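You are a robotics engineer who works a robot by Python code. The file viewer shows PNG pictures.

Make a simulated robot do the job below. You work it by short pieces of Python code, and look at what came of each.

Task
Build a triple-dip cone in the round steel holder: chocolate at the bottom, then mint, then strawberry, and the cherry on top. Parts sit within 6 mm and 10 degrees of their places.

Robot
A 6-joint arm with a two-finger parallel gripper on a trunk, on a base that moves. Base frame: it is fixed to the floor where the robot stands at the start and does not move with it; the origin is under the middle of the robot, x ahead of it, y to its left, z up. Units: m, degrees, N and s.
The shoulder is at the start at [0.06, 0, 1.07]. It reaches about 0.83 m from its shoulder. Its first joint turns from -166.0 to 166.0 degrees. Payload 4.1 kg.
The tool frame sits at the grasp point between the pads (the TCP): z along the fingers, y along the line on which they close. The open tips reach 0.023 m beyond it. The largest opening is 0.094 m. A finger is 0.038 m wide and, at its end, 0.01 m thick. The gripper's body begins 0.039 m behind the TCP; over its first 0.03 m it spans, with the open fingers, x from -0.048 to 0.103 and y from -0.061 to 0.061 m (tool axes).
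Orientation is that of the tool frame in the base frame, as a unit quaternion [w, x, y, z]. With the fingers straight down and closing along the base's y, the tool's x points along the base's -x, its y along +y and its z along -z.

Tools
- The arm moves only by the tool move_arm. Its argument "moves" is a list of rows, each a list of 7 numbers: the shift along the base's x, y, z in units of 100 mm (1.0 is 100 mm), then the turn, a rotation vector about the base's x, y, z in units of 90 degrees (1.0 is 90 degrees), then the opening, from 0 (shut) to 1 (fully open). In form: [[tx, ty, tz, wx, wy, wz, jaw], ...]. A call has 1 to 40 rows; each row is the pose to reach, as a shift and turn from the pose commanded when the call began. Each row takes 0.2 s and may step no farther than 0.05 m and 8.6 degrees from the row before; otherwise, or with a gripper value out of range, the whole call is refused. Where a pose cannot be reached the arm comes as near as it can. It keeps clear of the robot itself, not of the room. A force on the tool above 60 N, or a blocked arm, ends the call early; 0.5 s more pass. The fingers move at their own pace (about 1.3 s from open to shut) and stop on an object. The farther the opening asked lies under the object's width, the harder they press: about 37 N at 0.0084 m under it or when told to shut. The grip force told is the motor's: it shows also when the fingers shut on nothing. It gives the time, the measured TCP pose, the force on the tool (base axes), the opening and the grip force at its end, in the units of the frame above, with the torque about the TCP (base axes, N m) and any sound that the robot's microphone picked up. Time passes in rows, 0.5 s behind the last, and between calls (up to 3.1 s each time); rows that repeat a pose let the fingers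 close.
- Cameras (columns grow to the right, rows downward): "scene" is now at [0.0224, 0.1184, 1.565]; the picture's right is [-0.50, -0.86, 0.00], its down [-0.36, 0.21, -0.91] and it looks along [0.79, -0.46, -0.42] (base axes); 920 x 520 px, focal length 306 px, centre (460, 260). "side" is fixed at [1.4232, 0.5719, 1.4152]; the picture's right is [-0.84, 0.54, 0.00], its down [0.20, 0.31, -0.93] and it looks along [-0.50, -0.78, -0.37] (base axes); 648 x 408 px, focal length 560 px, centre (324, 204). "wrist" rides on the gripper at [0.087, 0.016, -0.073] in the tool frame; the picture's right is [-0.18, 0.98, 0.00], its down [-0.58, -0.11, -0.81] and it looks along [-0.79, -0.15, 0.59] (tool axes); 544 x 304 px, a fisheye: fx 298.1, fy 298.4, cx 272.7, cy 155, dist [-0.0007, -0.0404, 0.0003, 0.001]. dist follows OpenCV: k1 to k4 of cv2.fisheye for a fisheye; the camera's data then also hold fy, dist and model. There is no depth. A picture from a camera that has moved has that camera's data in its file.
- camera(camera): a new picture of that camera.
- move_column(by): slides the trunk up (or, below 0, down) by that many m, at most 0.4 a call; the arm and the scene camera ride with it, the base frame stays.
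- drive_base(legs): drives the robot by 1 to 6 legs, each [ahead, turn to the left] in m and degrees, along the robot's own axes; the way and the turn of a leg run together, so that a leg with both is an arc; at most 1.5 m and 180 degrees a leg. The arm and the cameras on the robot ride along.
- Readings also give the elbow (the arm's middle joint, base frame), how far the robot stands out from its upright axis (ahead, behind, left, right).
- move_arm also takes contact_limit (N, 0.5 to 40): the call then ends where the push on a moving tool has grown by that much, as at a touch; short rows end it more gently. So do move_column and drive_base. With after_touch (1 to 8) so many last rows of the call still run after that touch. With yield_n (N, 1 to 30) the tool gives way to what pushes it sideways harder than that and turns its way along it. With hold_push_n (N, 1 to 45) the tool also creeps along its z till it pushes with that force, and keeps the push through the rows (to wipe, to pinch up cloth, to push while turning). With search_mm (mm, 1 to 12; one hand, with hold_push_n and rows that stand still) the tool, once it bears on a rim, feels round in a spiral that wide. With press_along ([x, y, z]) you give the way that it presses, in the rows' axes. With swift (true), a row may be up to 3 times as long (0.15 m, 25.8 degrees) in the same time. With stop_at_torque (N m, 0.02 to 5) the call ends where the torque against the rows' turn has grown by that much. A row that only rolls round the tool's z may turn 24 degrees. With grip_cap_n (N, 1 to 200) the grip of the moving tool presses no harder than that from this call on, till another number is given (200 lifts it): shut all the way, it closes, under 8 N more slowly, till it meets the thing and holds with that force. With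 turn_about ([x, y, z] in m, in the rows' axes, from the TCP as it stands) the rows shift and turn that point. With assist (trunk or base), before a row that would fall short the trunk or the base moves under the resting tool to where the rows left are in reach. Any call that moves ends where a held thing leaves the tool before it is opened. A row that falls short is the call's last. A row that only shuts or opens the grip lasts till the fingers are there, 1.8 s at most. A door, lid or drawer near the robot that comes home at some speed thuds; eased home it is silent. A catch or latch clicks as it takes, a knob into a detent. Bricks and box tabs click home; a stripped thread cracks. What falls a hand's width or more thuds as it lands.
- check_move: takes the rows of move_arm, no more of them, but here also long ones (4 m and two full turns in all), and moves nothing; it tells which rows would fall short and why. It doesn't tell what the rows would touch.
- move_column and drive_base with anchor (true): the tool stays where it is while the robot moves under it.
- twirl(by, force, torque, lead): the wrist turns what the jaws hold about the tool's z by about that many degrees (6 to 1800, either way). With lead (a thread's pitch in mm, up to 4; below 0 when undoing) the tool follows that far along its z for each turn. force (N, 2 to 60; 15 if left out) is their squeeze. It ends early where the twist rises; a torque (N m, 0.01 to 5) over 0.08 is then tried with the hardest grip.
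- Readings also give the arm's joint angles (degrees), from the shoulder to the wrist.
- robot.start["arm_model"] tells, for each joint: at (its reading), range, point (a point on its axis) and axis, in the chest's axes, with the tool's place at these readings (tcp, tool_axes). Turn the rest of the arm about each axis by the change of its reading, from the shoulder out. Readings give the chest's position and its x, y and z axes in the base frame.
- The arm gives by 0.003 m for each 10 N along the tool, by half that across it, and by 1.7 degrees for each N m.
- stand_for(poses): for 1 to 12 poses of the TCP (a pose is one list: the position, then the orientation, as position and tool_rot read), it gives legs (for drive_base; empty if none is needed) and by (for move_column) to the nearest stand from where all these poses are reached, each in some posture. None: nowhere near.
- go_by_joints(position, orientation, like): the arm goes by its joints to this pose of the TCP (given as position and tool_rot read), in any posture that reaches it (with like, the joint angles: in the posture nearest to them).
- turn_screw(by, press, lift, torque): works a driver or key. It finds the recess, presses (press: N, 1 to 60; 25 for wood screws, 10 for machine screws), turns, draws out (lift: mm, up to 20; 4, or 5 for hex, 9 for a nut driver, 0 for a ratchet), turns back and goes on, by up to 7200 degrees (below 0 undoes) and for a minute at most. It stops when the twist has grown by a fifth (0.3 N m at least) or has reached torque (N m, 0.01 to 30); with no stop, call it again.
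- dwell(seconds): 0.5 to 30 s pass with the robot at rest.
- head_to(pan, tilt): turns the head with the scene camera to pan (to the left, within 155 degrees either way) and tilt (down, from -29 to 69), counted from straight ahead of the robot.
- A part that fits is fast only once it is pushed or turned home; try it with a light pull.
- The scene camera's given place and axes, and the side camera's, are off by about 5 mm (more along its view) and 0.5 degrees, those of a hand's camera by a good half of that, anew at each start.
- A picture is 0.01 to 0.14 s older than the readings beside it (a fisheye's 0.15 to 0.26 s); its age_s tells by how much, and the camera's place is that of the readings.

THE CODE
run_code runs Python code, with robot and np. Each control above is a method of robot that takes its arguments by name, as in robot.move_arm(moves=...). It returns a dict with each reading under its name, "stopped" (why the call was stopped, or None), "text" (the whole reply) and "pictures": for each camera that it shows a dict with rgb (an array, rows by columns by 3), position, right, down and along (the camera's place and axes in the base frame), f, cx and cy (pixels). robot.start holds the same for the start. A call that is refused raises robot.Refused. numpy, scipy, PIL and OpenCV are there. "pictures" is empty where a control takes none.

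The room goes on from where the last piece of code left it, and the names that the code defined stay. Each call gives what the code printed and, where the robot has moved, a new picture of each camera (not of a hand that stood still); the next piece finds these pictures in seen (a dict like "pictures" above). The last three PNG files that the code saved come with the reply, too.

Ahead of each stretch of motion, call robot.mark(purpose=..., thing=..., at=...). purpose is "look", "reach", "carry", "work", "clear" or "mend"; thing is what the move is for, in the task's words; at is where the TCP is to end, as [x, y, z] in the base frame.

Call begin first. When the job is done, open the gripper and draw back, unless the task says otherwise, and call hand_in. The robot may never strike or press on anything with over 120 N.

Request:
begin()

```text
The code runs in /workdir/runs/start0.
t: 0.0
position: [0.3564, -0.2404, 1.2116]
tool_rot: [0.0, 0.0, 1.0, 0.0]
wrist_force: [0.1, 0.3, -1.0]
torque: [-0.02, -0.01, 0.03]
finger_gap: 0.0939
grasp_force: 0.1
joint angles: [39.1, 1.2, 0.0, 93.6, 0.0, 85.2, -39.1]
elbow: [0.0945, -0.0263, 1.3814]
trunk travel left (down, up): [-0.5, 0.09]
robot x, y, heading: [0.0013, -0.001, 0.0]
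stands out: [0.409, 0.255, 0.268, 0.302]
chest position: [0.0018, 0.0002, 1.0705]
chest axes: [[1.0, 0.0, 0.0], [0.0, 1.0, 0.0], [0.0, 0.0, 1.0]]
head pan, tilt: [-30.2, 24.7]
at 0 s; pictures: scene, wrist, side
```

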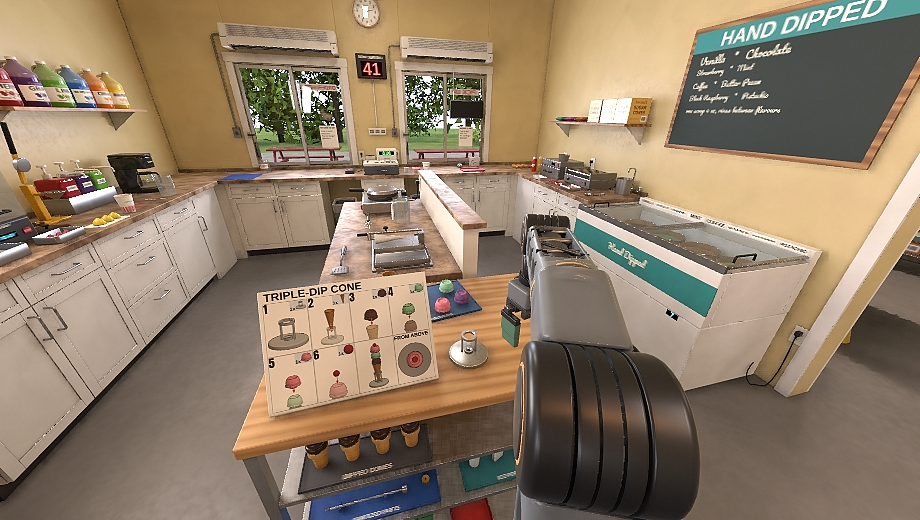

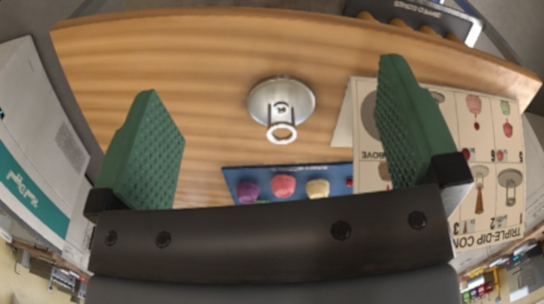

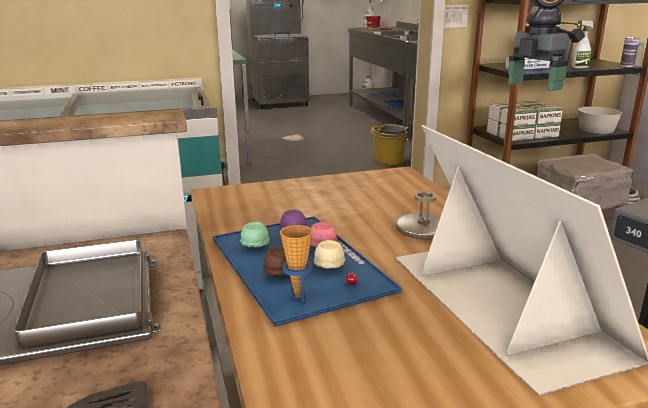

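```python
from PIL import Image
import cv2
print(robot.start.keys())
for k,v in robot.start['pictures'].items():
    print(k,{a:(b if a!='rgb' else b.shape) for a,b in v.items()})
print(robot.start['arm_model'])
def zoom(rgb,box,s,name):
    im=Image.fromarray(rgb).crop(box); im=im.resize((int(im.width*s),int(im.height*s)),Image.LANCZOS); im.save(name)
P=robot.start['pictures']
zoom(P['scene']['rgb'],(250,260,520,430),5,'a.png')
zoom(P['side']['rgb'],(200,170,460,340),5,'b.png')
zoom(P['wrist']['rgb'],(200,50,544,280),4,'c.png')
```

```text
dict_keys(['stopped', 'text', 't', 'position', 'tool_rot', 'wrist_force', 'torque', 'finger_gap', 'grasp_force', 'joint angles', 'elbow', 'trunk travel left (down, up)', 'robot x, y, heading', 'stands out', 'chest position', 'chest axes', 'head pan, tilt', 'pictures', 'arm_model'])
scene {'position': array([0.0224, 0.1184, 1.565 ]), 'right': array([-0.5033, -0.8641,  0.    ]), 'down': array([-0.3611,  0.2103, -0.9085]), 'along': array([ 0.785 , -0.4573, -0.4179]), 'f': 306.2, 'cx': 460.0, 'cy': 260.0, 'age_s': 0.035, 'rgb': (520, 920, 3)}
wrist {'position': array([ 0.2691, -0.2224,  1.2856]), 'right': array([ 0.184 ,  0.9829, -0.0019]), 'down': array([ 0.582 , -0.1074,  0.8061]), 'along': array([ 0.7921, -0.1495, -0.5918]), 'f': 298.1, 'cx': 272.7, 'cy': 155.0, 'fy': 298.4, 'dist': array([-0.0007, -0.0404,  0.0003,  0.001 ]), 'model': 'fisheye', 'age_s': 0.208, 'rgb': (304, 544, 3)}
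side {'position': array([1.4232, 0.5719, 1.4152]), 'right': array([-0.843,  0.538,  0.   ]), 'down': array([ 0.1987,  0.3113, -0.9293]), 'along': array([-0.4999, -0.7834, -0.3693]), 'f': 560.5, 'cx': 324.0, 'cy': 204.0, 'age_s': 0.032, 'rgb': (408, 648, 3)}
{'at': [39.07, 1.23, 0.0, 93.58, 0.0, 85.19, -39.07], 'range': [[-164.0, 164.0], [-84.0, 118.0], [0.0, 0.0], [2.0, 147.0], [-164.0, 164.0], [-115.0, 115.0], [-172.0, 172.0]], 'point': [[0.06, 0.0, -0.1608], [0.06, 0.0, 0.0001], [0.0616, -0.0013, 0.0937], [0.0934, -0.0271, 0.3114], [0.1791, -0.0967, 0.3385], [0.3563, -0.2406, 0.3192], [0.3563, -0.2406, 0.2492]], 'axis': [[0.0, 0.0, -1.0], [0.6303, 0.7764, 0.0], [0.0, 0.0, 0.0], [0.6303, 0.7764, 0.0], [0.7736, -0.6281, -0.0838], [0.6303, 0.7764, -0.0001], [-0.0001, 0.0, -1.0]], 'slides': [False, False, False, False, False, False, False], 'tcp': [0.3563, -0.2406, 0.1422], 'tool_axes': [[-1.0, 0.0, 0.0001], [0.0, 1.0, 0.0], [-0.0001, 0.0, -1.0]]}
at 0 s; pictures: a.png, b.png, c.png
```

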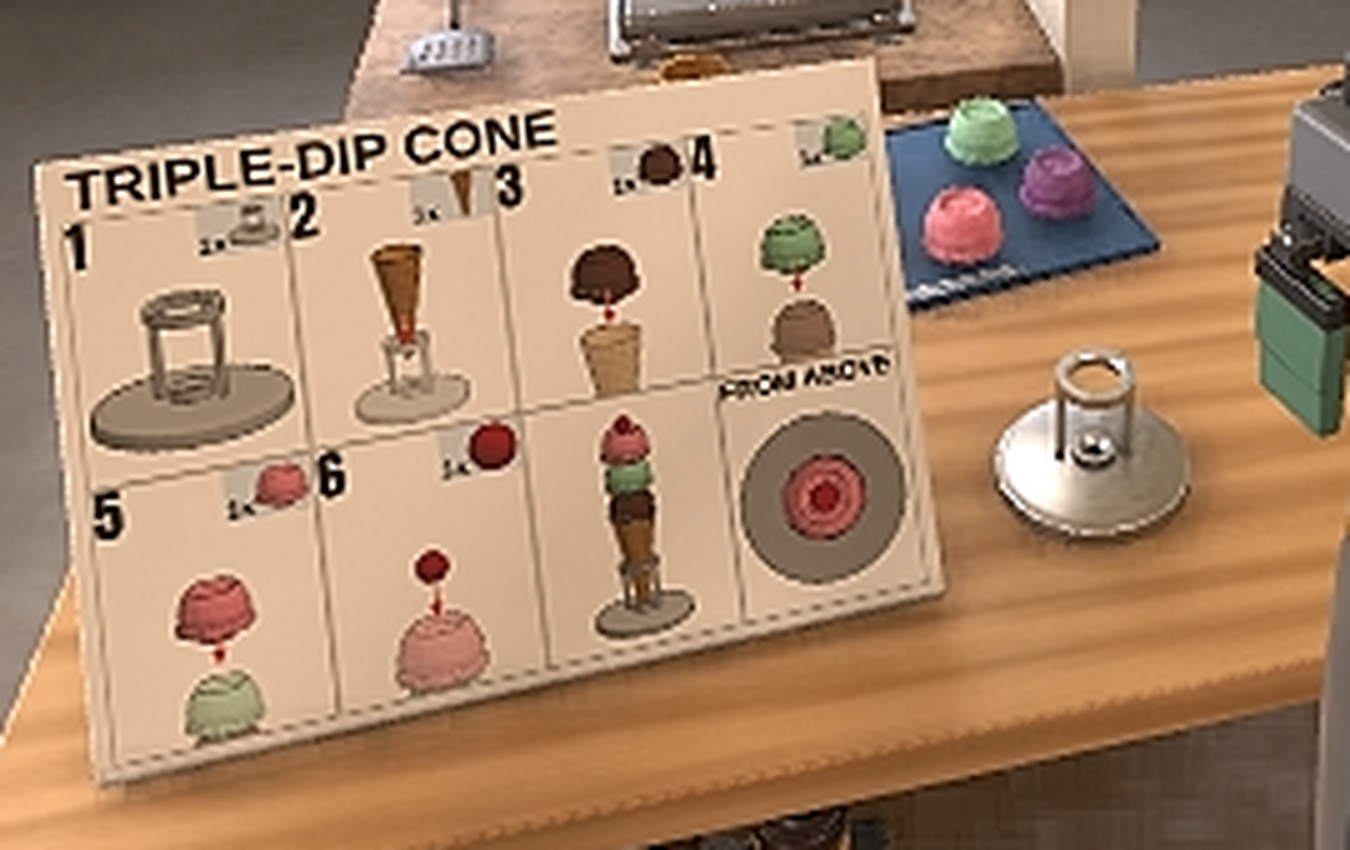

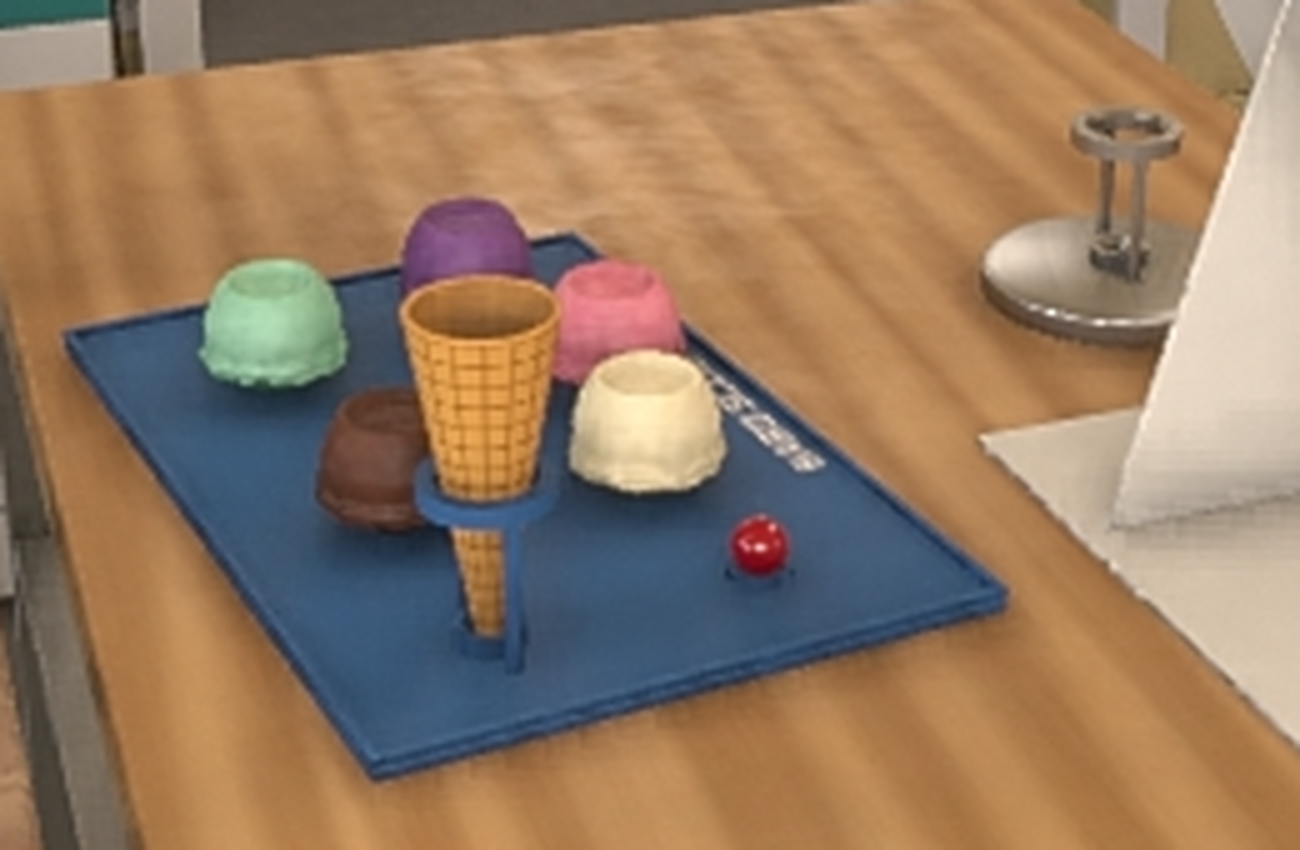

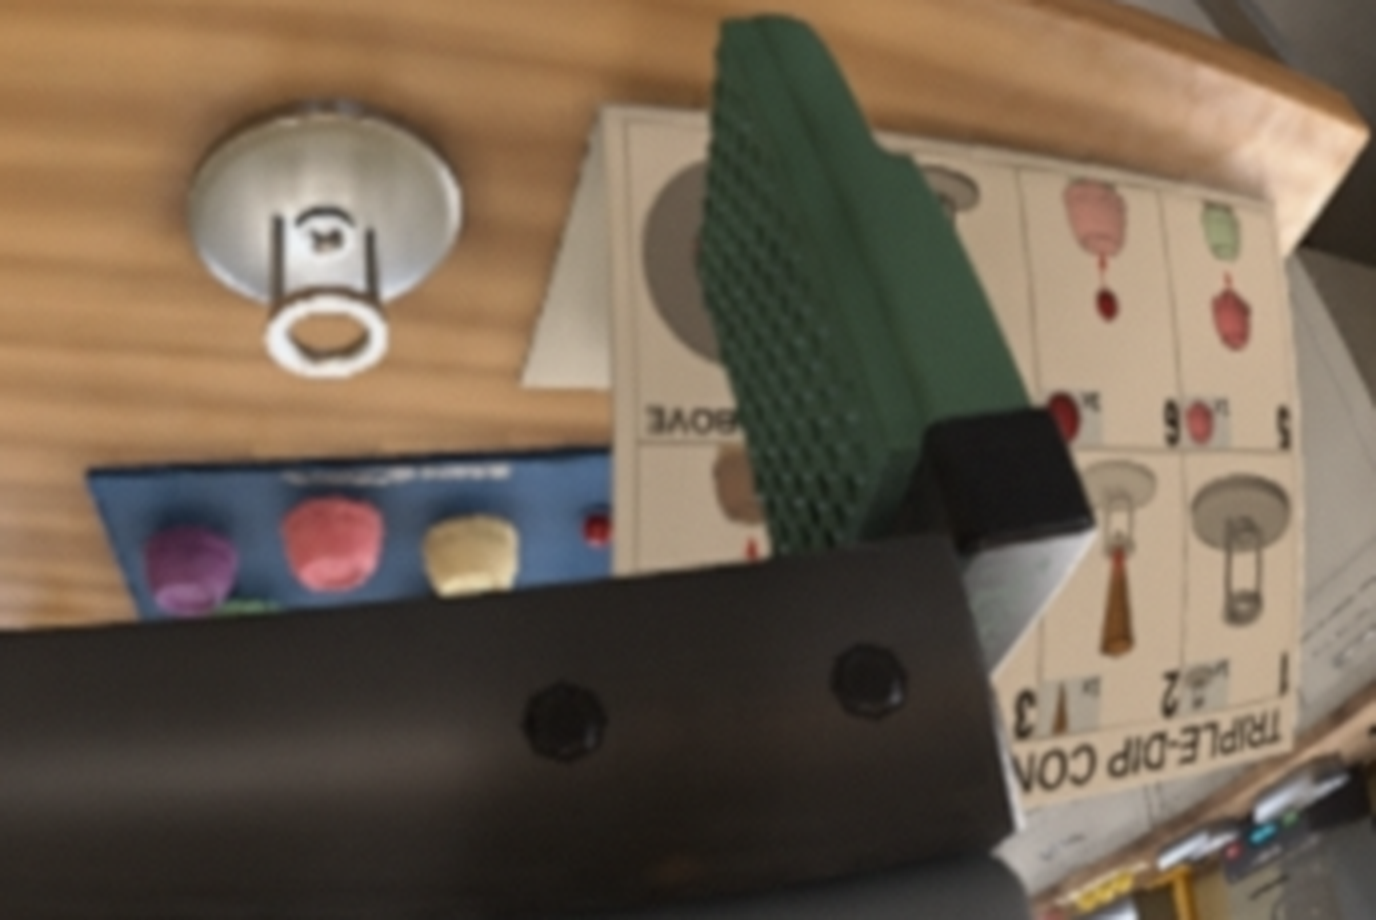

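```python
from scipy.spatial.transform import Rotation as R
from scipy.optimize import least_squares
def ray(c,u,v):
    if c.get('model')=='fisheye':
        K=np.array([[c['f'],0,c['cx']],[0,c['fy'],c['cy']],[0,0,1]])
        xd=(u-c['cx'])/c['f']; yd=(v-c['cy'])/c['fy']; td=np.hypot(xd,yd); k=c['dist']; t=td
        for _ in range(20):
            t-= (t*(1+k[0]*t**2+k[1]*t**4+k[2]*t**6+k[3]*t**8)-td)/(1+3*k[0]*t**2+5*k[1]*t**4+7*k[2]*t**6+9*k[3]*t**8)
        s=np.sin(t)/max(td,1e-9); d=np.array([xd*s,yd*s,np.cos(t)])
    else:
        d=np.array([(u-c['cx'])/c['f'],(v-c['cy'])/c['f'],1])
    w=d[0]*np.array(c['right'])+d[1]*np.array(c['down'])+d[2]*np.array(c['along'])
    return np.array(c['position']),w/np.linalg.norm(w)
def proj(c,p):
    p=np.atleast_2d(p)-c['position']
    x=p@c['right'];y=p@c['down'];z=p@c['along']
    if c.get('model')=='fisheye':
        r=np.hypot(x,y);t=np.arctan2(r,z);k=c['dist']
        td=t*(1+k[0]*t**2+k[1]*t**4+k[2]*t**6+k[3]*t**8)
        o=np.stack([c['cx']+c['f']*td*x/r,c['cy']+c['fy']*td*y/r],1)
    else:
        o=np.stack([c['cx']+c['f']*x/z,c['cy']+c['f']*y/z],1)
    return o if len(o)>1 else o[0]
def tri(obs):
    A=np.zeros((3,3));b=np.zeros(3)
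    for c,u,v in obs:
        o,d=ray(c,u,v);M=np.eye(3)-np.outer(d,d);A+=M;b+=M@o
    p=np.linalg.solve(A,b)
    return p,[np.round(proj(c,p)-[u,v],1) for c,u,v in obs]
def onz(c,u,v,z):
    o,d=ray(c,u,v);return o+d*(z-o[2])/d[2]
def avgpic(name,n=6):
    ims=[]
    for i in range(n):
        r=robot.camera(camera=name); c=r['pictures'][name]; ims.append(c['rgb'].astype(float))
    c=dict(c); c['rgb']=np.mean(ims,0).round().astype(np.uint8); return c
S0=avgpic('scene');D0=avgpic('side');W0=avgpic('wrist')
def zg(c,box,s,name,pts=None,step=10):
    from PIL import ImageDraw
    im=Image.fromarray(c['rgb']).crop(box); im=im.resize((int(im.width*s),int(im.height*s)),Image.BICUBIC)
    d=ImageDraw.Draw(im)
    for x in range((box[0]//step+1)*step,box[2],step):
        X=(x-box[0]+0.5)*s; d.line([X,0,X,8],fill=(255,255,0)); d.text((X-8,10),str(x),fill=(255,255,0))
    for y in range((box[1]//step+1)*step,box[3],step):
        Y=(y-box[1]+0.5)*s; d.line([0,Y,8,Y],fill=(255,255,0)); d.text((10,Y-5),str(y),fill=(255,255,0))
    if pts is not None:
        for u,v in np.atleast_2d(pts):
            X=(u-box[0]+0.5)*s;Y=(v-box[1]+0.5)*s; d.ellipse([X-1.5,Y-1.5,X+1.5,Y+1.5],fill=(0,255,255))
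    im.save(name)
def sc(u,v): return (S0,250+u/5-.5,260+v/5-.5)
def sd(u,v): return (D0,200+u/5-.5,170+v/5-.5)
def wr(u,v): return (W0,200+u/4-.5,50+v/4-.5)
print('ring',tri([sc(1095,374),sd(1127,127),wr(326,337)]))
print('ring2',tri([sc(1095,374),sd(1127,127)]),tri([sc(1095,374),wr(326,337)]),tri([sd(1127,127),wr(326,337)]))
print('socket',tri([sc(1094,447),sd(1119,246),wr(325,237)]))
print('tray corner',tri([sc(1160,243),sd(575,234),wr(88,470)]))
print('tray corner2',tri([sc(1035,101),sd(65,333)]))
print('mint top',tri([sc(981,110),sd(272,280)]))
print('straw top',tri([sc(962,200),sd(616,281),wr(333,575)]))
print('purple top',tri([sc(1060,162),sd(466,215),wr(188,598)]))
print('cone top',tri([sc(696,72),sd(481,307)]))
print('cherry',tri([sd(759,546),wr(598,529)]))
print('sign corner top right',tri([sc(873,57),(D0,423,125)]))
print('sign corner bottom right',tri([sc(944,595),wr(603,107)]))
print('sign foot',tri([sd(980,437),wr(523,385)]))
zg(D0,(200,170,460,340),5,'b.png')
zg(D0,(380,100,648,408),3,'c.png')
```

```text
ring (array([ 0.62935712, -0.27102775,  0.98549035]), [array([2.1, 2.7]), array([-1.5, -0.5]), array([3.8, 4.1])])
ring2 (array([ 0.6338994 , -0.26495509,  0.99032284]), [array([-0.5,  1.2]), array([-1. , -1.4])]) (array([ 0.65288242, -0.28067888,  0.96577185]), [array([0.6, 2.5]), array([-0. ,  4.5])]) (array([ 0.62169762, -0.27533988,  0.98194828]), [array([-0.3, -0.2]), array([ 0.3, -0.4])])
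socket (array([ 0.62942435, -0.27082185,  0.93006995]), [array([2. , 2.9]), array([-1.5, -0.7]), array([3.4, 4. ])])
tray corner (array([ 0.80649432, -0.43849143,  0.91533274]), [array([1.7, 2.9]), array([-0.8, -0.3]), array([2. , 4.4])])
tray corner2 (array([ 1.04696787, -0.45857089,  0.92295625]), [array([-0.4,  1.4]), array([-1.5, -2.6])])
mint top (array([ 0.98913698, -0.375671  ,  0.96434926]), [array([-0.5,  1.5]), array([-1.5, -2.7])])
straw top (array([ 0.87106429, -0.30612958,  0.95891522]), [array([1.5, 3.1]), array([-2.1, -1.4]), array([2.6, 3.4])])
purple top (array([ 0.88668708, -0.39799865,  0.957453  ]), [array([1.4, 2.5]), array([-1.3, -0.6]), array([2. , 3.3])])
cone top (array([ 1.01734141, -0.15549977,  1.04352818]), [array([-0.6,  1.6]), array([-2. , -3.3])])
cherry (array([ 0.90356324, -0.1518747 ,  0.91723268]), [array([-0.3, -0.3]), array([ 0.2, -0.2])])
sign corner top right (array([ 0.73329057, -0.17791861,  1.17560115]), [array([-0.5,  1.5]), array([-1.2, -2.2])])
sign corner bottom right (array([ 0.59905568, -0.15118386,  0.90212325]), [array([1.1, 2.6]), array([0.8, 4.3])])
sign foot (array([ 0.76659673, -0.19350793,  0.90560298]), [array([-0.3, -0.3]), array([ 0.2, -0.3])])
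at 0 s; pictures: b.png, c.png
```

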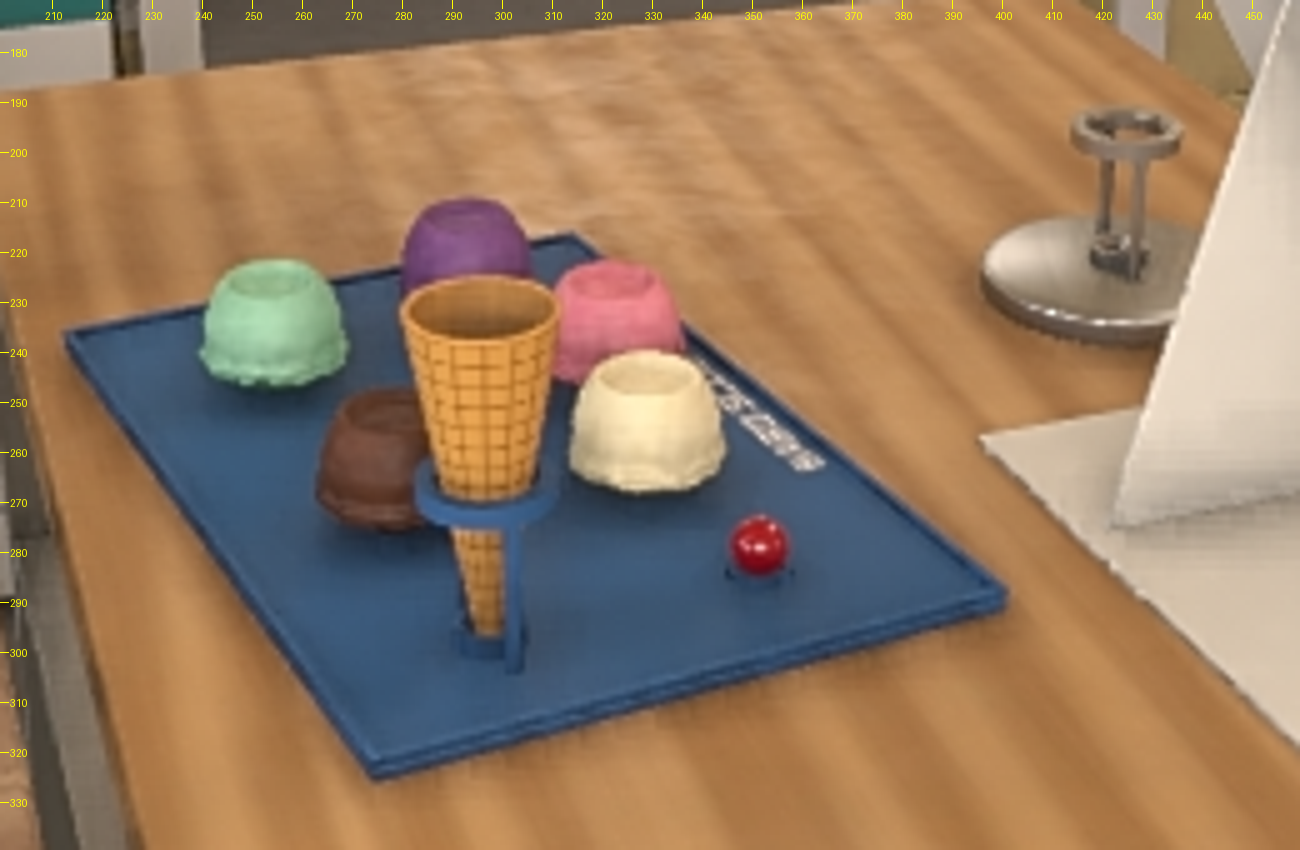

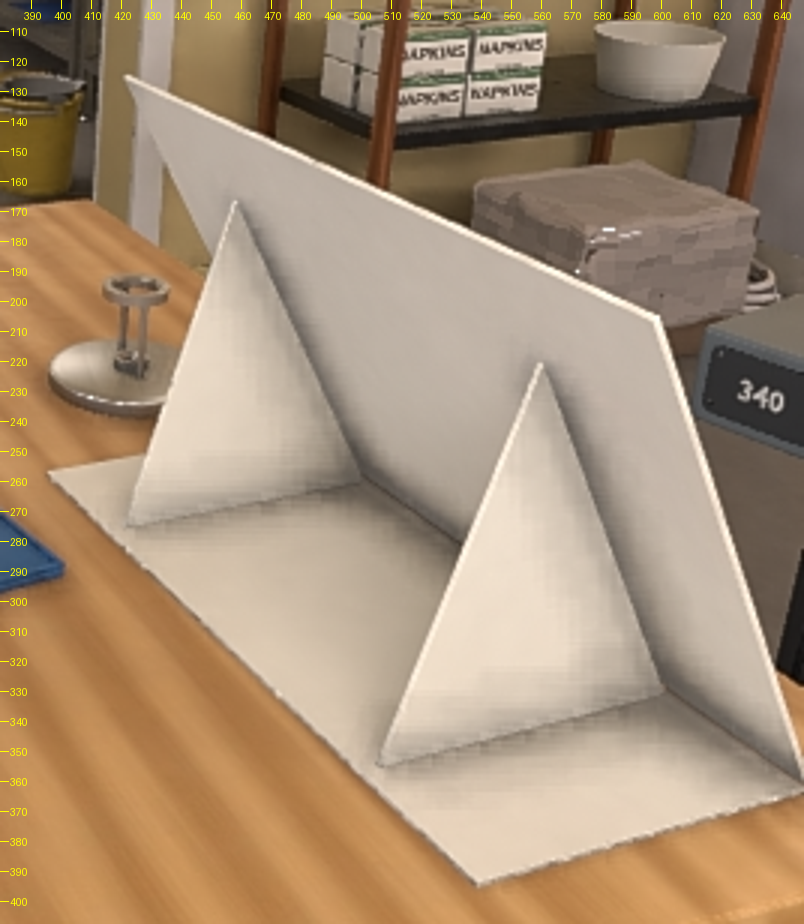

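```python
zt=0.905
for n,(c,u,v) in {'sideFR':(D0,411,167),'sideFL':(D0,192,187),'sideBackEdge':(D0,243,407),'sideFront':(D0,647,325),'sc front left':(S0,233,451),'sc front mid':(S0,514,390),'sc left back':(S0,262,380),'sc back':(S0,517,273),'wr corner':(W0,49,31),'wr front':(W0,272,12),'wr corner L':(W0,541,83)}.items():
    print(n,onz(c,u,v,zt).round(3))
for n,(u,v) in {'tray1':(65,333),'tray2':(575,234),'tray3':(1007,595),'tray4':(375,765)}.items():
    print(n,onz(*sd(u,v),0.912).round(3))
for n,(u,v,z) in {'mint':(272,280,.953),'purple':(466,215,.953),'straw':(616,281,.953),'van':(647,372,.953),'choc':(392,410,.953),'cherry':(759,546,.918),'conebase':(487,640,.912)}.items():
    print(n,onz(*sd(u,v),z).round(3))
print('sign',onz(D0,539,394,zt),onz(D0,647,363,zt),onz(S0,270,416,zt),tri([(S0,257,292),(D0,598,205)]))
down=[0,0,1,0]
print(robot.stand_for(poses=[[1.01,-0.16,1.02]+down,[1.01,-0.16,1.15]+down,[0.625,-0.273,1.05]+down,[0.625,-0.273,1.2]+down,[0.98,-0.38,0.935]+down]))
zg(S0,(220,370,560,520),4,'a.png',step=20)
zg(D0,(480,0,648,140),6,'b.png')
```

```text
sideFR [ 0.356 -0.622  0.905]
sideFL [ 0.963 -0.803  0.905]
sideBackEdge [1.202 0.031 0.905]
sideFront [0.579 0.208 0.905]
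sc front left [0.648 0.329 0.905]
sc front mid [ 0.468 -0.309  0.905]
sc left back [0.849 0.275 0.905]
sc back [ 1.    -0.762  0.905]
wr corner [ 0.361 -0.626  0.905]
wr front [ 0.453 -0.259  0.905]
wr corner L [0.622 0.314 0.905]
tray1 [ 1.041 -0.467  0.912]
tray2 [ 0.802 -0.443  0.912]
tray3 [ 0.845 -0.083  0.912]
tray4 [ 1.082 -0.109  0.912]
mint [ 0.982 -0.385  0.953]
purple [ 0.881 -0.403  0.953]
straw [ 0.864 -0.309  0.953]
van [ 0.9   -0.231  0.953]
choc [ 0.996 -0.255  0.953]
cherry [ 0.904 -0.15   0.918]
conebase [ 1.014 -0.155  0.912]
sign [0.85962515 0.22036408 0.905     ] [0.67406149 0.26150255 0.905     ] [0.70681266 0.25779848 0.905     ] (array([0.83213924, 0.22766746, 1.17679741]), [array([-2.5,  2.1]), array([-5.4, -3.6])])
{'stopped': None, 'text': 'legs: None\nby: None', 'legs': None, 'by': None, 'pictures': {}}
at 0 s; pictures: scene, wrist, side, a.png, b.png
```

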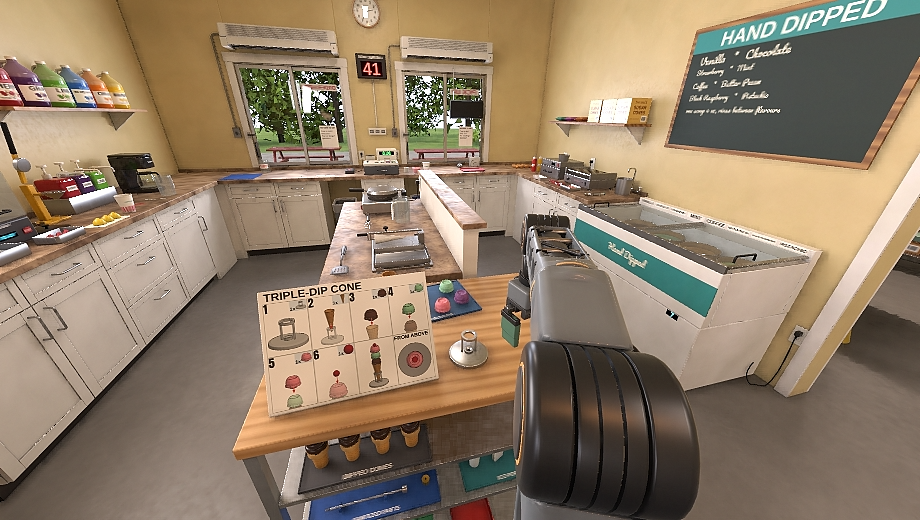

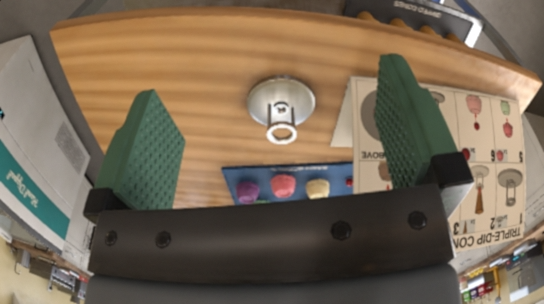

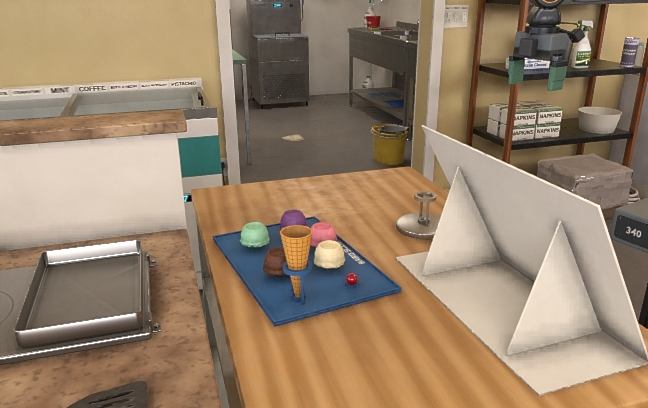

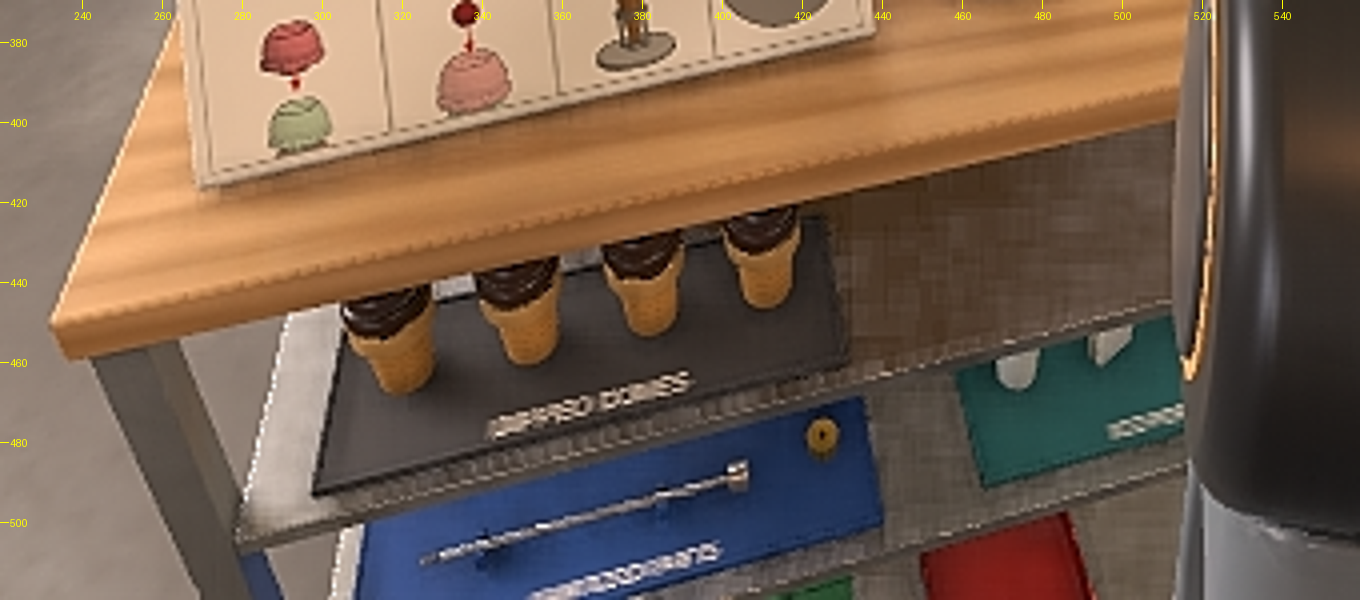

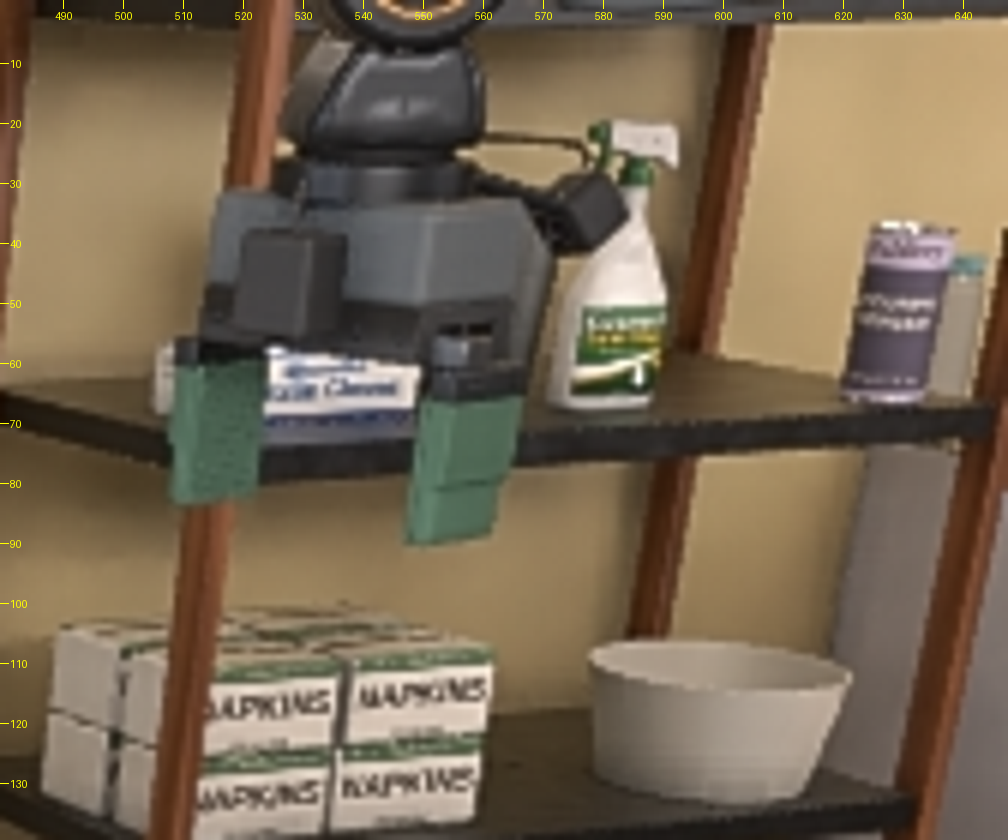

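```python
ang=np.radians(-15.7); nv=np.array([np.cos(ang),np.sin(ang),0]); lv=np.array([-np.sin(ang),np.cos(ang),0])
def T(n,l,z): return n*nv+l*lv+np.array([0,0,z])
def NL(p): return np.array([p@nv,p@lv,p[2]])
def toolR(az,tilt,flip=False,roll=0):
    # az: heading of fingers in base frame (deg); tilt from straight down
    r=R.from_euler('z',az,degrees=True)*R.from_euler('y',-tilt,degrees=True)*R.from_quat([0,1,0,0])
    if flip: r=r*R.from_euler('z',180,degrees=True)
    return r*R.from_euler('z',roll,degrees=True)
def wq(r):
    q=r.as_quat(); return [q[3],q[0],q[1],q[2]]
for name,p in {'cone':[1.014,-0.155,1.02],'mint':[0.982,-0.385,0.94],'choc':[0.996,-0.255,0.94],'straw':[0.864,-0.309,0.94],'cherry':[0.904,-0.15,0.93]}.items():
    for tilt in (0,20,35,50):
        r=robot.stand_for(poses=[list(p)+wq(toolR(-15.7,tilt))])
        print(name,tilt,r['legs'],r['by'])
```

```text
cone 0 None None
cone 20 None None
cone 35 None None
cone 50 [[0.0, 26.6], [0.3354, 0.0], [0.0, -41.6]] 0.0
mint 0 None None
mint 20 None None
mint 35 None None
mint 50 None None
choc 0 None None
choc 20 None None
choc 35 None None
choc 50 [[0.0, -18.4], [0.2372, 0.0], [0.0, 3.4]] 0.0
straw 0 None None
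straw 20 [[0.0, -18.4], [0.2372, 0.0], [0.0, 3.4]] 0.0
straw 35 [[0.0, -18.4], [0.2372, 0.0], [0.0, 3.4]] 0.0
straw 50 [[0.225, 0.0], [0.0, -15.0]] 0.0
cherry 0 [[0.0, 26.6], [0.3354, 0.0], [0.0, -41.6]] 0.0
cherry 20 [[0.0, -18.4], [0.2372, 0.0], [0.0, 3.4]] 0.0
cherry 35 [[0.0, -18.4], [0.2372, 0.0], [0.0, 3.4]] 0.0
cherry 50 [[0.0, 18.4], [0.2372, 0.0], [0.0, -18.4]] 0.0
at 0 s; pictures: scene, wrist, side
```

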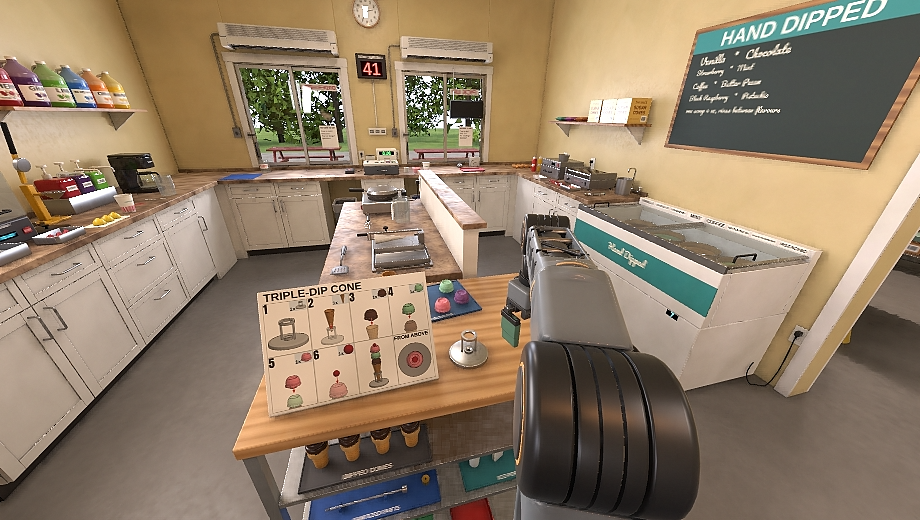

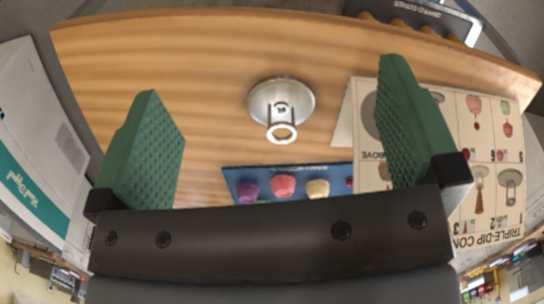

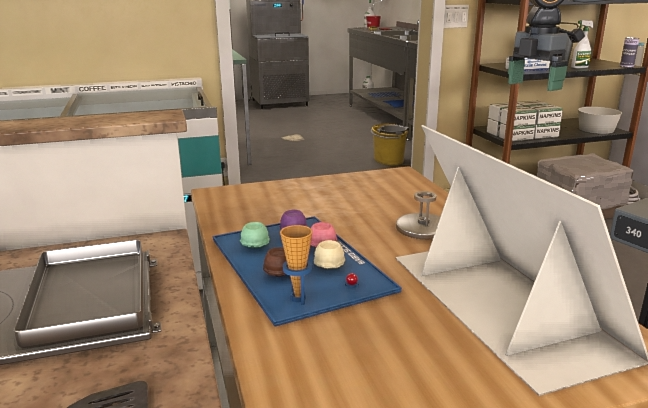

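```python
AM=robot.start['arm_model']
idx=[0,1,3,4,5,6]
q0=np.array(AM['at'])[idx]; rng=np.array(AM['range'])[idx]; PT=np.array(AM['point'])[idx]; AX=np.array(AM['axis'])[idx]; AX/=np.linalg.norm(AX,axis=1)[:,None]
TCP0=np.array(AM['tcp']); RT0=R.from_matrix(np.array(AM['tool_axes']).T).as_matrix()
def rotm(a,t):
    K=np.array([[0,-a[2],a[1]],[a[2],0,-a[0]],[-a[1],a[0],0]]); return np.eye(3)+np.sin(t)*K+(1-np.cos(t))*K@K
def fk(q):
    Rm=np.eye(3);t=np.zeros(3);fr=[]
    for i in range(6):
        Ri=rotm(AX[i],np.radians(q[i]-q0[i])); ti=PT[i]-Ri@PT[i]
        t=Rm@ti+t;Rm=Rm@Ri;fr.append((Rm,t))
    return Rm@TCP0+t,Rm@RT0,fr
SH=PT[1];EL=PT[2];WR=PT[4]
L1=np.linalg.norm(EL-SH);L2=np.linalg.norm(WR-EL);L3=np.linalg.norm(TCP0-WR)
def pitch(v): return np.degrees(np.arctan2(np.hypot(v[0],v[1]),v[2]))
a10=pitch(EL-SH);a20=pitch(WR-EL)
print(L1,L2,L3,a10,a20)
def ik(p,Rm):
    # chest frame; returns both wrist branches
    w=p-Rm[:,2]*L3; d=w-SH; D=np.linalg.norm(d)
    if D>L1+L2-1e-4: return []
    az=np.degrees(np.arctan2(d[1],d[0]))
    g=np.degrees(np.arccos((D*D-L1*L1-L2*L2)/(2*L1*L2)))
    a1=pitch(d)-np.degrees(np.arctan2(L2*np.sin(np.radians(g)),L1+L2*np.cos(np.radians(g))))
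    q=q0.copy(); q[0]=-az; q[1]=q0[1]+a1-a10; q[2]=q0[2]+g-(a20-a10)
    R3=fk(q)[2][2][0]
    M=R3.T@Rm@RT0.T
    # zero-pitch frame
    Rz=rotm(AX[4],np.radians(-q0[4]))
    x=AX[3];y=AX[4]-x*(x@AX[4]);y/=np.linalg.norm(y);B=np.stack([x,y,np.cross(x,y)],1)
    E=B.T@M@Rz.T@B
    e=R.from_matrix(E).as_euler('XYX',degrees=True)
    out=[]
    for a,b,c in ((e[0],e[1],e[2]),(e[0]+180,-e[1],e[2]+180)):
        qq=q.copy(); qq[3]=(a+q0[3]+180)%360-180; qq[4]=b; qq[5]=(c+q0[5]+180)%360-180; out.append(qq)
    return out
qt=np.array([10,40,50,40,60,120.]);p,Rm,_=fk(qt);print(ik(p,Rm))
def chest(bp,hd,zc):
    return np.array([bp[0],bp[1],zc]),R.from_euler('z',hd,degrees=True).as_matrix()
def box(x0,x1,y0,y1,z0,z1,s=0.012):
    g=[np.linspace(a,b,max(2,int(np.ceil((b-a)/s))+1)) for a,b in ((x0,x1),(y0,y1),(z0,z1))]
    G=np.stack(np.meshgrid(*g,indexing='ij'),-1)
    m=np.zeros(G.shape[:3],bool);m[[0,-1]]=1;m[:,[0,-1]]=1;m[:,:,[0,-1]]=1
    return G[m]
BODY=np.vstack([box(-.035,.035,-.061,.061,-.10,-.039),box(-.048,-.03,-.022,.022,-.095,-.045),box(.03,.115,-.01,.042,-.11,-.055),box(-.035,.035,-.035,.035,-.15,-.1)])
def fingers(gap): return np.vstack([box(-.019,.019,gap/2,gap/2+.014,-.039,.023),box(-.019,.019,-gap/2-.014,-gap/2,-.039,.023)])
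def arm_pts(q,C):
    cp,cR=C;p,Rm,fr=fk(q)
    def X(i,v): return cp+cR@(fr[i][0]@v+fr[i][1])
    sh=X(0,SH);el=X(1,EL);f0=X(2,PT[3]-AX[3]*0.08);w=X(2,WR)
    s=np.linspace(0,1,15)[:,None]
    pts=np.vstack([sh+(el-sh)*s,f0+(w-f0)*s,[el],[w]]);rad=np.r_[np.full(15,.055),np.full(15,.042),.065,.05]
    return pts,rad
SIGN=dict(n0=.617,n1=.755,z1=1.177,l0=0.01,l1=0.45)
def d_sign(P):
    n=P@nv;l=P@lv;z=P[:,2];S=SIGN
    a=np.array([S['n0'],.905]);b=np.array([S['n1'],S['z1']]);ab=b-a
    X=np.stack([n,z],1);t=np.clip((X-a)@ab/(ab@ab),0,1);d=np.linalg.norm(X-a-t[:,None]*ab,axis=1)
    dl=np.maximum(0,np.maximum(S['l0']-l,l-S['l1']))
    return np.hypot(d,dl)
OBJ={'cone':T(1.018,.125,1.033),'choc':T(1.028,.023,.953),'mint':T(1.05,-.106,.953),'straw':T(.915,-.064,.953),'van':T(.929,.021,.953),'purple':T(.957,-.15,.953),'cherry':T(.911,.1,.918)}
def d_obj(P,name):
    o=OBJ[name]
    if name=='cherry': return np.linalg.norm(P-o,axis=1)-.01
    r=np.hypot(*(P-o)[:,:2].T);dz=P[:,2]-o[2]
    if name=='cone': return np.where(dz>0,np.hypot(np.maximum(r-.026,0),dz),r-.026)
    # dome
    return np.maximum(np.hypot(r,np.maximum(dz+.022,0))-.028,dz)
def evalpose(p,r,C,skip,gap=.075):
    cp,cR=C;Rm=r.as_matrix()
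    sols=[s for s in ik(cR.T@(p-cp),cR.T@Rm) if np.all(s>rng[:,0]+3) and np.all(s<rng[:,1]-3)]
    sols=[s for s in sols if s[4]>0]
    if not sols: return None
    q=sols[0];pts,rad=arm_pts(q,C)
    B=BODY@Rm.T+p;F=fingers(gap)@Rm.T+p;H=np.vstack([B,F])
    ds=min((d_sign(pts)-rad).min(),d_sign(H).min())
    do=min([d_obj(H,k).min() for k in OBJ if k not in skip]+[B[:,2].min()-.91])
    return q,np.linalg.norm(cR.T@(p-cp)-(cR.T@Rm)[:,2]*L3-SH),ds,do
import itertools,time
tg={'cone':T(1.018,.125,1.025),'choc':T(1.028,.023,.942),'mint':T(1.05,-.106,.942),'straw':T(.915,-.064,.942),'cherry':T(.911,.1,.94)}
t0=time.time()
for lb in (-.1,-.2,-.28,-.36):
    print('l',lb)
    for k,p in tg.items():
        best=[]
        for zc in (1.07,1.16):
            C=chest(T(.25,lb,0),-15.7+10,zc)
            for az in range(0,91,10):
                for tilt in range(20,91,5):
                    e=evalpose(p,toolR(az-15.7,tilt,True),C,[k])
                    if e and e[1]<.646: best.append((min(e[2]-.01,e[3]),zc,az,tilt,round(e[1],3),round(e[2],3),round(e[3],3),e[0].round()))
        best.sort(key=lambda x:-x[0]); print(' ',k,best[0][1:] if best else None)
print(time.time()-t0)
```

```text
0.3142573149506627 0.33876171566456564 0.177 7.866560516107468 88.68064613831419
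[array([  9.99812032,  40.00024672,  49.99839477,  40.00493198,
        60.01588705, 119.99713735]), array([   9.99812032,   40.00024672,   49.99839477, -139.99506802,
        -60.01588705,  -60.00286265])]
l -0.1
  cone (1.07, 60, 90, np.float64(0.625), np.float64(0.016), np.float64(0.031), array([  4.,  70.,  46., 108.,  59.,  59.]))
  choc (1.07, 30, 40, np.float64(0.623), np.float64(0.018), np.float64(0.008), array([  5.,  65.,  48.,  29.,  34., 136.]))
  mint (1.07, 10, 35, np.float64(0.642), np.float64(0.08), np.float64(0.012), array([ 13.,  71.,  34.,  11.,  42., 161.]))
  straw (1.07, 90, 20, np.float64(0.608), np.float64(0.083), np.float64(0.021), array([13., 58., 56., 21., 70., 79.]))
  cherry (1.07, 70, 45, np.float64(0.564), np.float64(0.002), np.float64(-0.008), array([ 3., 52., 73., 59., 47., 78.]))
l -0.2
  cone (1.07, 60, 85, np.float64(0.642), np.float64(0.047), np.float64(0.037), array([ -5.,  75.,  34., 101.,  46.,  69.]))
  choc (1.07, 30, 40, np.float64(0.64), np.float64(0.049), np.float64(0.008), array([ -4.,  71.,  36.,  18.,  36., 153.]))
  mint (1.07, 30, 40, np.float64(0.643), np.float64(0.14), np.float64(0.01), array([  8.,  72.,  33.,  27.,  41., 137.]))
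  straw (1.07, 90, 20, np.float64(0.611), np.float64(0.109), np.float64(0.021), array([ 4., 58., 54., 22., 67., 88.]))
  cherry (1.07, 90, 30, np.float64(0.635), np.float64(0.011), np.float64(0.002), array([-8., 67., 40., 31., 66., 97.]))
l -0.28
  cone (1.07, 40, 90, np.float64(0.64), np.float64(0.032), np.float64(0.033), array([-16.,  75.,  36., 146.,  25.,  32.]))
  choc (1.07, 30, 50, np.float64(0.642), np.float64(0.075), np.float64(0.001), array([-10.,  74.,  34.,  18.,  24., 157.]))
  mint (1.07, 0, 45, np.float64(0.637), np.float64(0.12), np.float64(0.006), array([  -5.,   70.,   38.,  -22.,   29., -150.]))
  straw (1.07, 90, 20, np.float64(0.624), np.float64(0.128), np.float64(0.021), array([-3., 62., 47., 21., 68., 96.]))
  cherry (1.07, 70, 30, np.float64(0.64), np.float64(0.018), np.float64(0.004), array([-17.,  69.,  36.,  25.,  55., 126.]))
l -0.36
  cone None
  choc (1.07, 20, 75, np.float64(0.646), np.float64(0.084), np.float64(-0.022), array([ -19.,   82.,   30., -125.,   11.,  -52.]))
  mint (1.07, 0, 55, np.float64(0.644), np.float64(0.137), np.float64(-0.001), array([ -12.,   76.,   31.,  -44.,   26., -126.]))
  straw (1.07, 80, 20, np.float64(0.638), np.float64(0.141), np.float64(0.02), array([-11.,  67.,  37.,  19.,  66., 115.]))
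  cherry (1.07, 50, 40, np.float64(0.641), np.float64(0.022), np.float64(-0.006), array([-24.,  71.,  35.,  17.,  36., 154.]))
6.961318016052246
at 0 s; pictures: none, as the robot has not moved
```

```python
p0=np.array(robot.start['position'])
for D in (0.60,0.62,0.63,0.64,0.648,0.655):
    tgt=np.array([0.06,0,1.0705-0.177+0.05])+np.array([np.cos(-.6),np.sin(-.6),0])*np.sqrt(D*D-.05**2)
    r=robot.check_move(moves=[list((tgt-p0)*10)+[0,0,0,1]])
    print(D,r['text'][:400].replace('\n',' | '))
# roll with tilt
r0=R.from_quat([0,1,0,0])
for az,tilt in ((0,40),(-60,40),(30,85)):
    rr=toolR(az,tilt,True); rv=(rr*r0.inv()).as_rotvec()/(np.pi/2)
    tgt=np.array([0.6,-0.35,1.15])
    r=robot.check_move(moves=[list((tgt-p0)*10)+list(rv)+[1]]); print(az,tilt,r['text'][:500])
```

```text
0.6 every row is in reach
0.62 every row is in reach
0.63 every row is in reach
0.64 every row is in reach
0.648 every row is in reach
0.655 every row is in reach
0 40 every row is in reach
-60 40 every row is in reach
30 85 every row is in reach
at 0 s; pictures: scene, wrist, side
```

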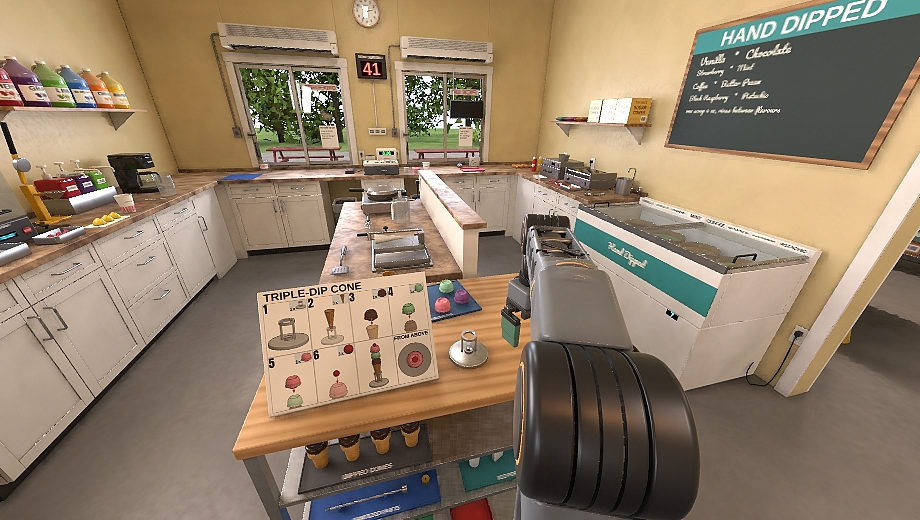

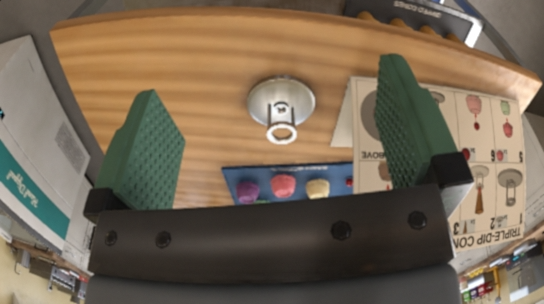

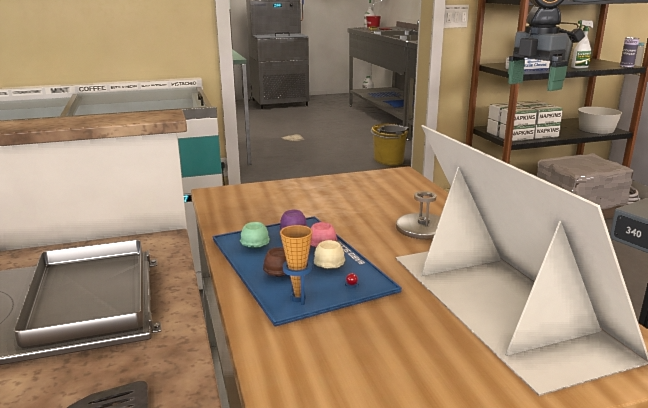

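```python
tgt=T(0.248,-0.19,0); d=tgt[:2]-np.array([0.0013,-0.001]); ca=np.degrees(np.arctan2(d[1],d[0])); half=-15.7-ca
Rr=np.linalg.norm(d)/(2*np.sin(np.radians(half))); legs=[[0,ca-half],[Rr*np.radians(2*half),2*half]]
print(legs)
robot.mark(purpose="reach",thing="cone",at=[1.014,-0.155,1.015])
r=robot.drive_base(legs=legs); print(r['text'])
last=r
print(NL(np.array(r['robot x, y, heading'])))
```

```text
[[0, np.float64(-90.77602677057061)], [np.float64(0.3342403315457946), np.float64(75.07602677057062)]]
t: 7.5
position: [0.4386, -0.5939, 1.2124]
tool_rot: [0.0, 0.159, 0.987, 0.0]
wrist_force: [0.5, -0.2, 0.4]
torque: [0.01, -0.02, 0.0]
finger_gap: 0.0939
grasp_force: 0.1
joint angles: [39.0, 1.2, 0.0, 93.5, 0.0, 85.3, -39.0]
elbow: [0.2562, -0.3082, 1.3846]
trunk travel left (down, up): [-0.5, 0.09]
robot x, y, heading: [0.1733, -0.2514, -18.5]
stands out: [0.409, 0.257, 0.268, 0.301]
chest position: [0.1755, -0.2553, 1.0687]
chest axes: [[0.9494, -0.314, 0.0002], [0.314, 0.9494, 0.0], [-0.0002, 0.0, 1.0]]
head pan, tilt: [-30.2, 24.7]
cut short: leg 2
[  0.23486343  -0.19512565 -18.5       ]
at 8 s; pictures: scene, wrist, side
```

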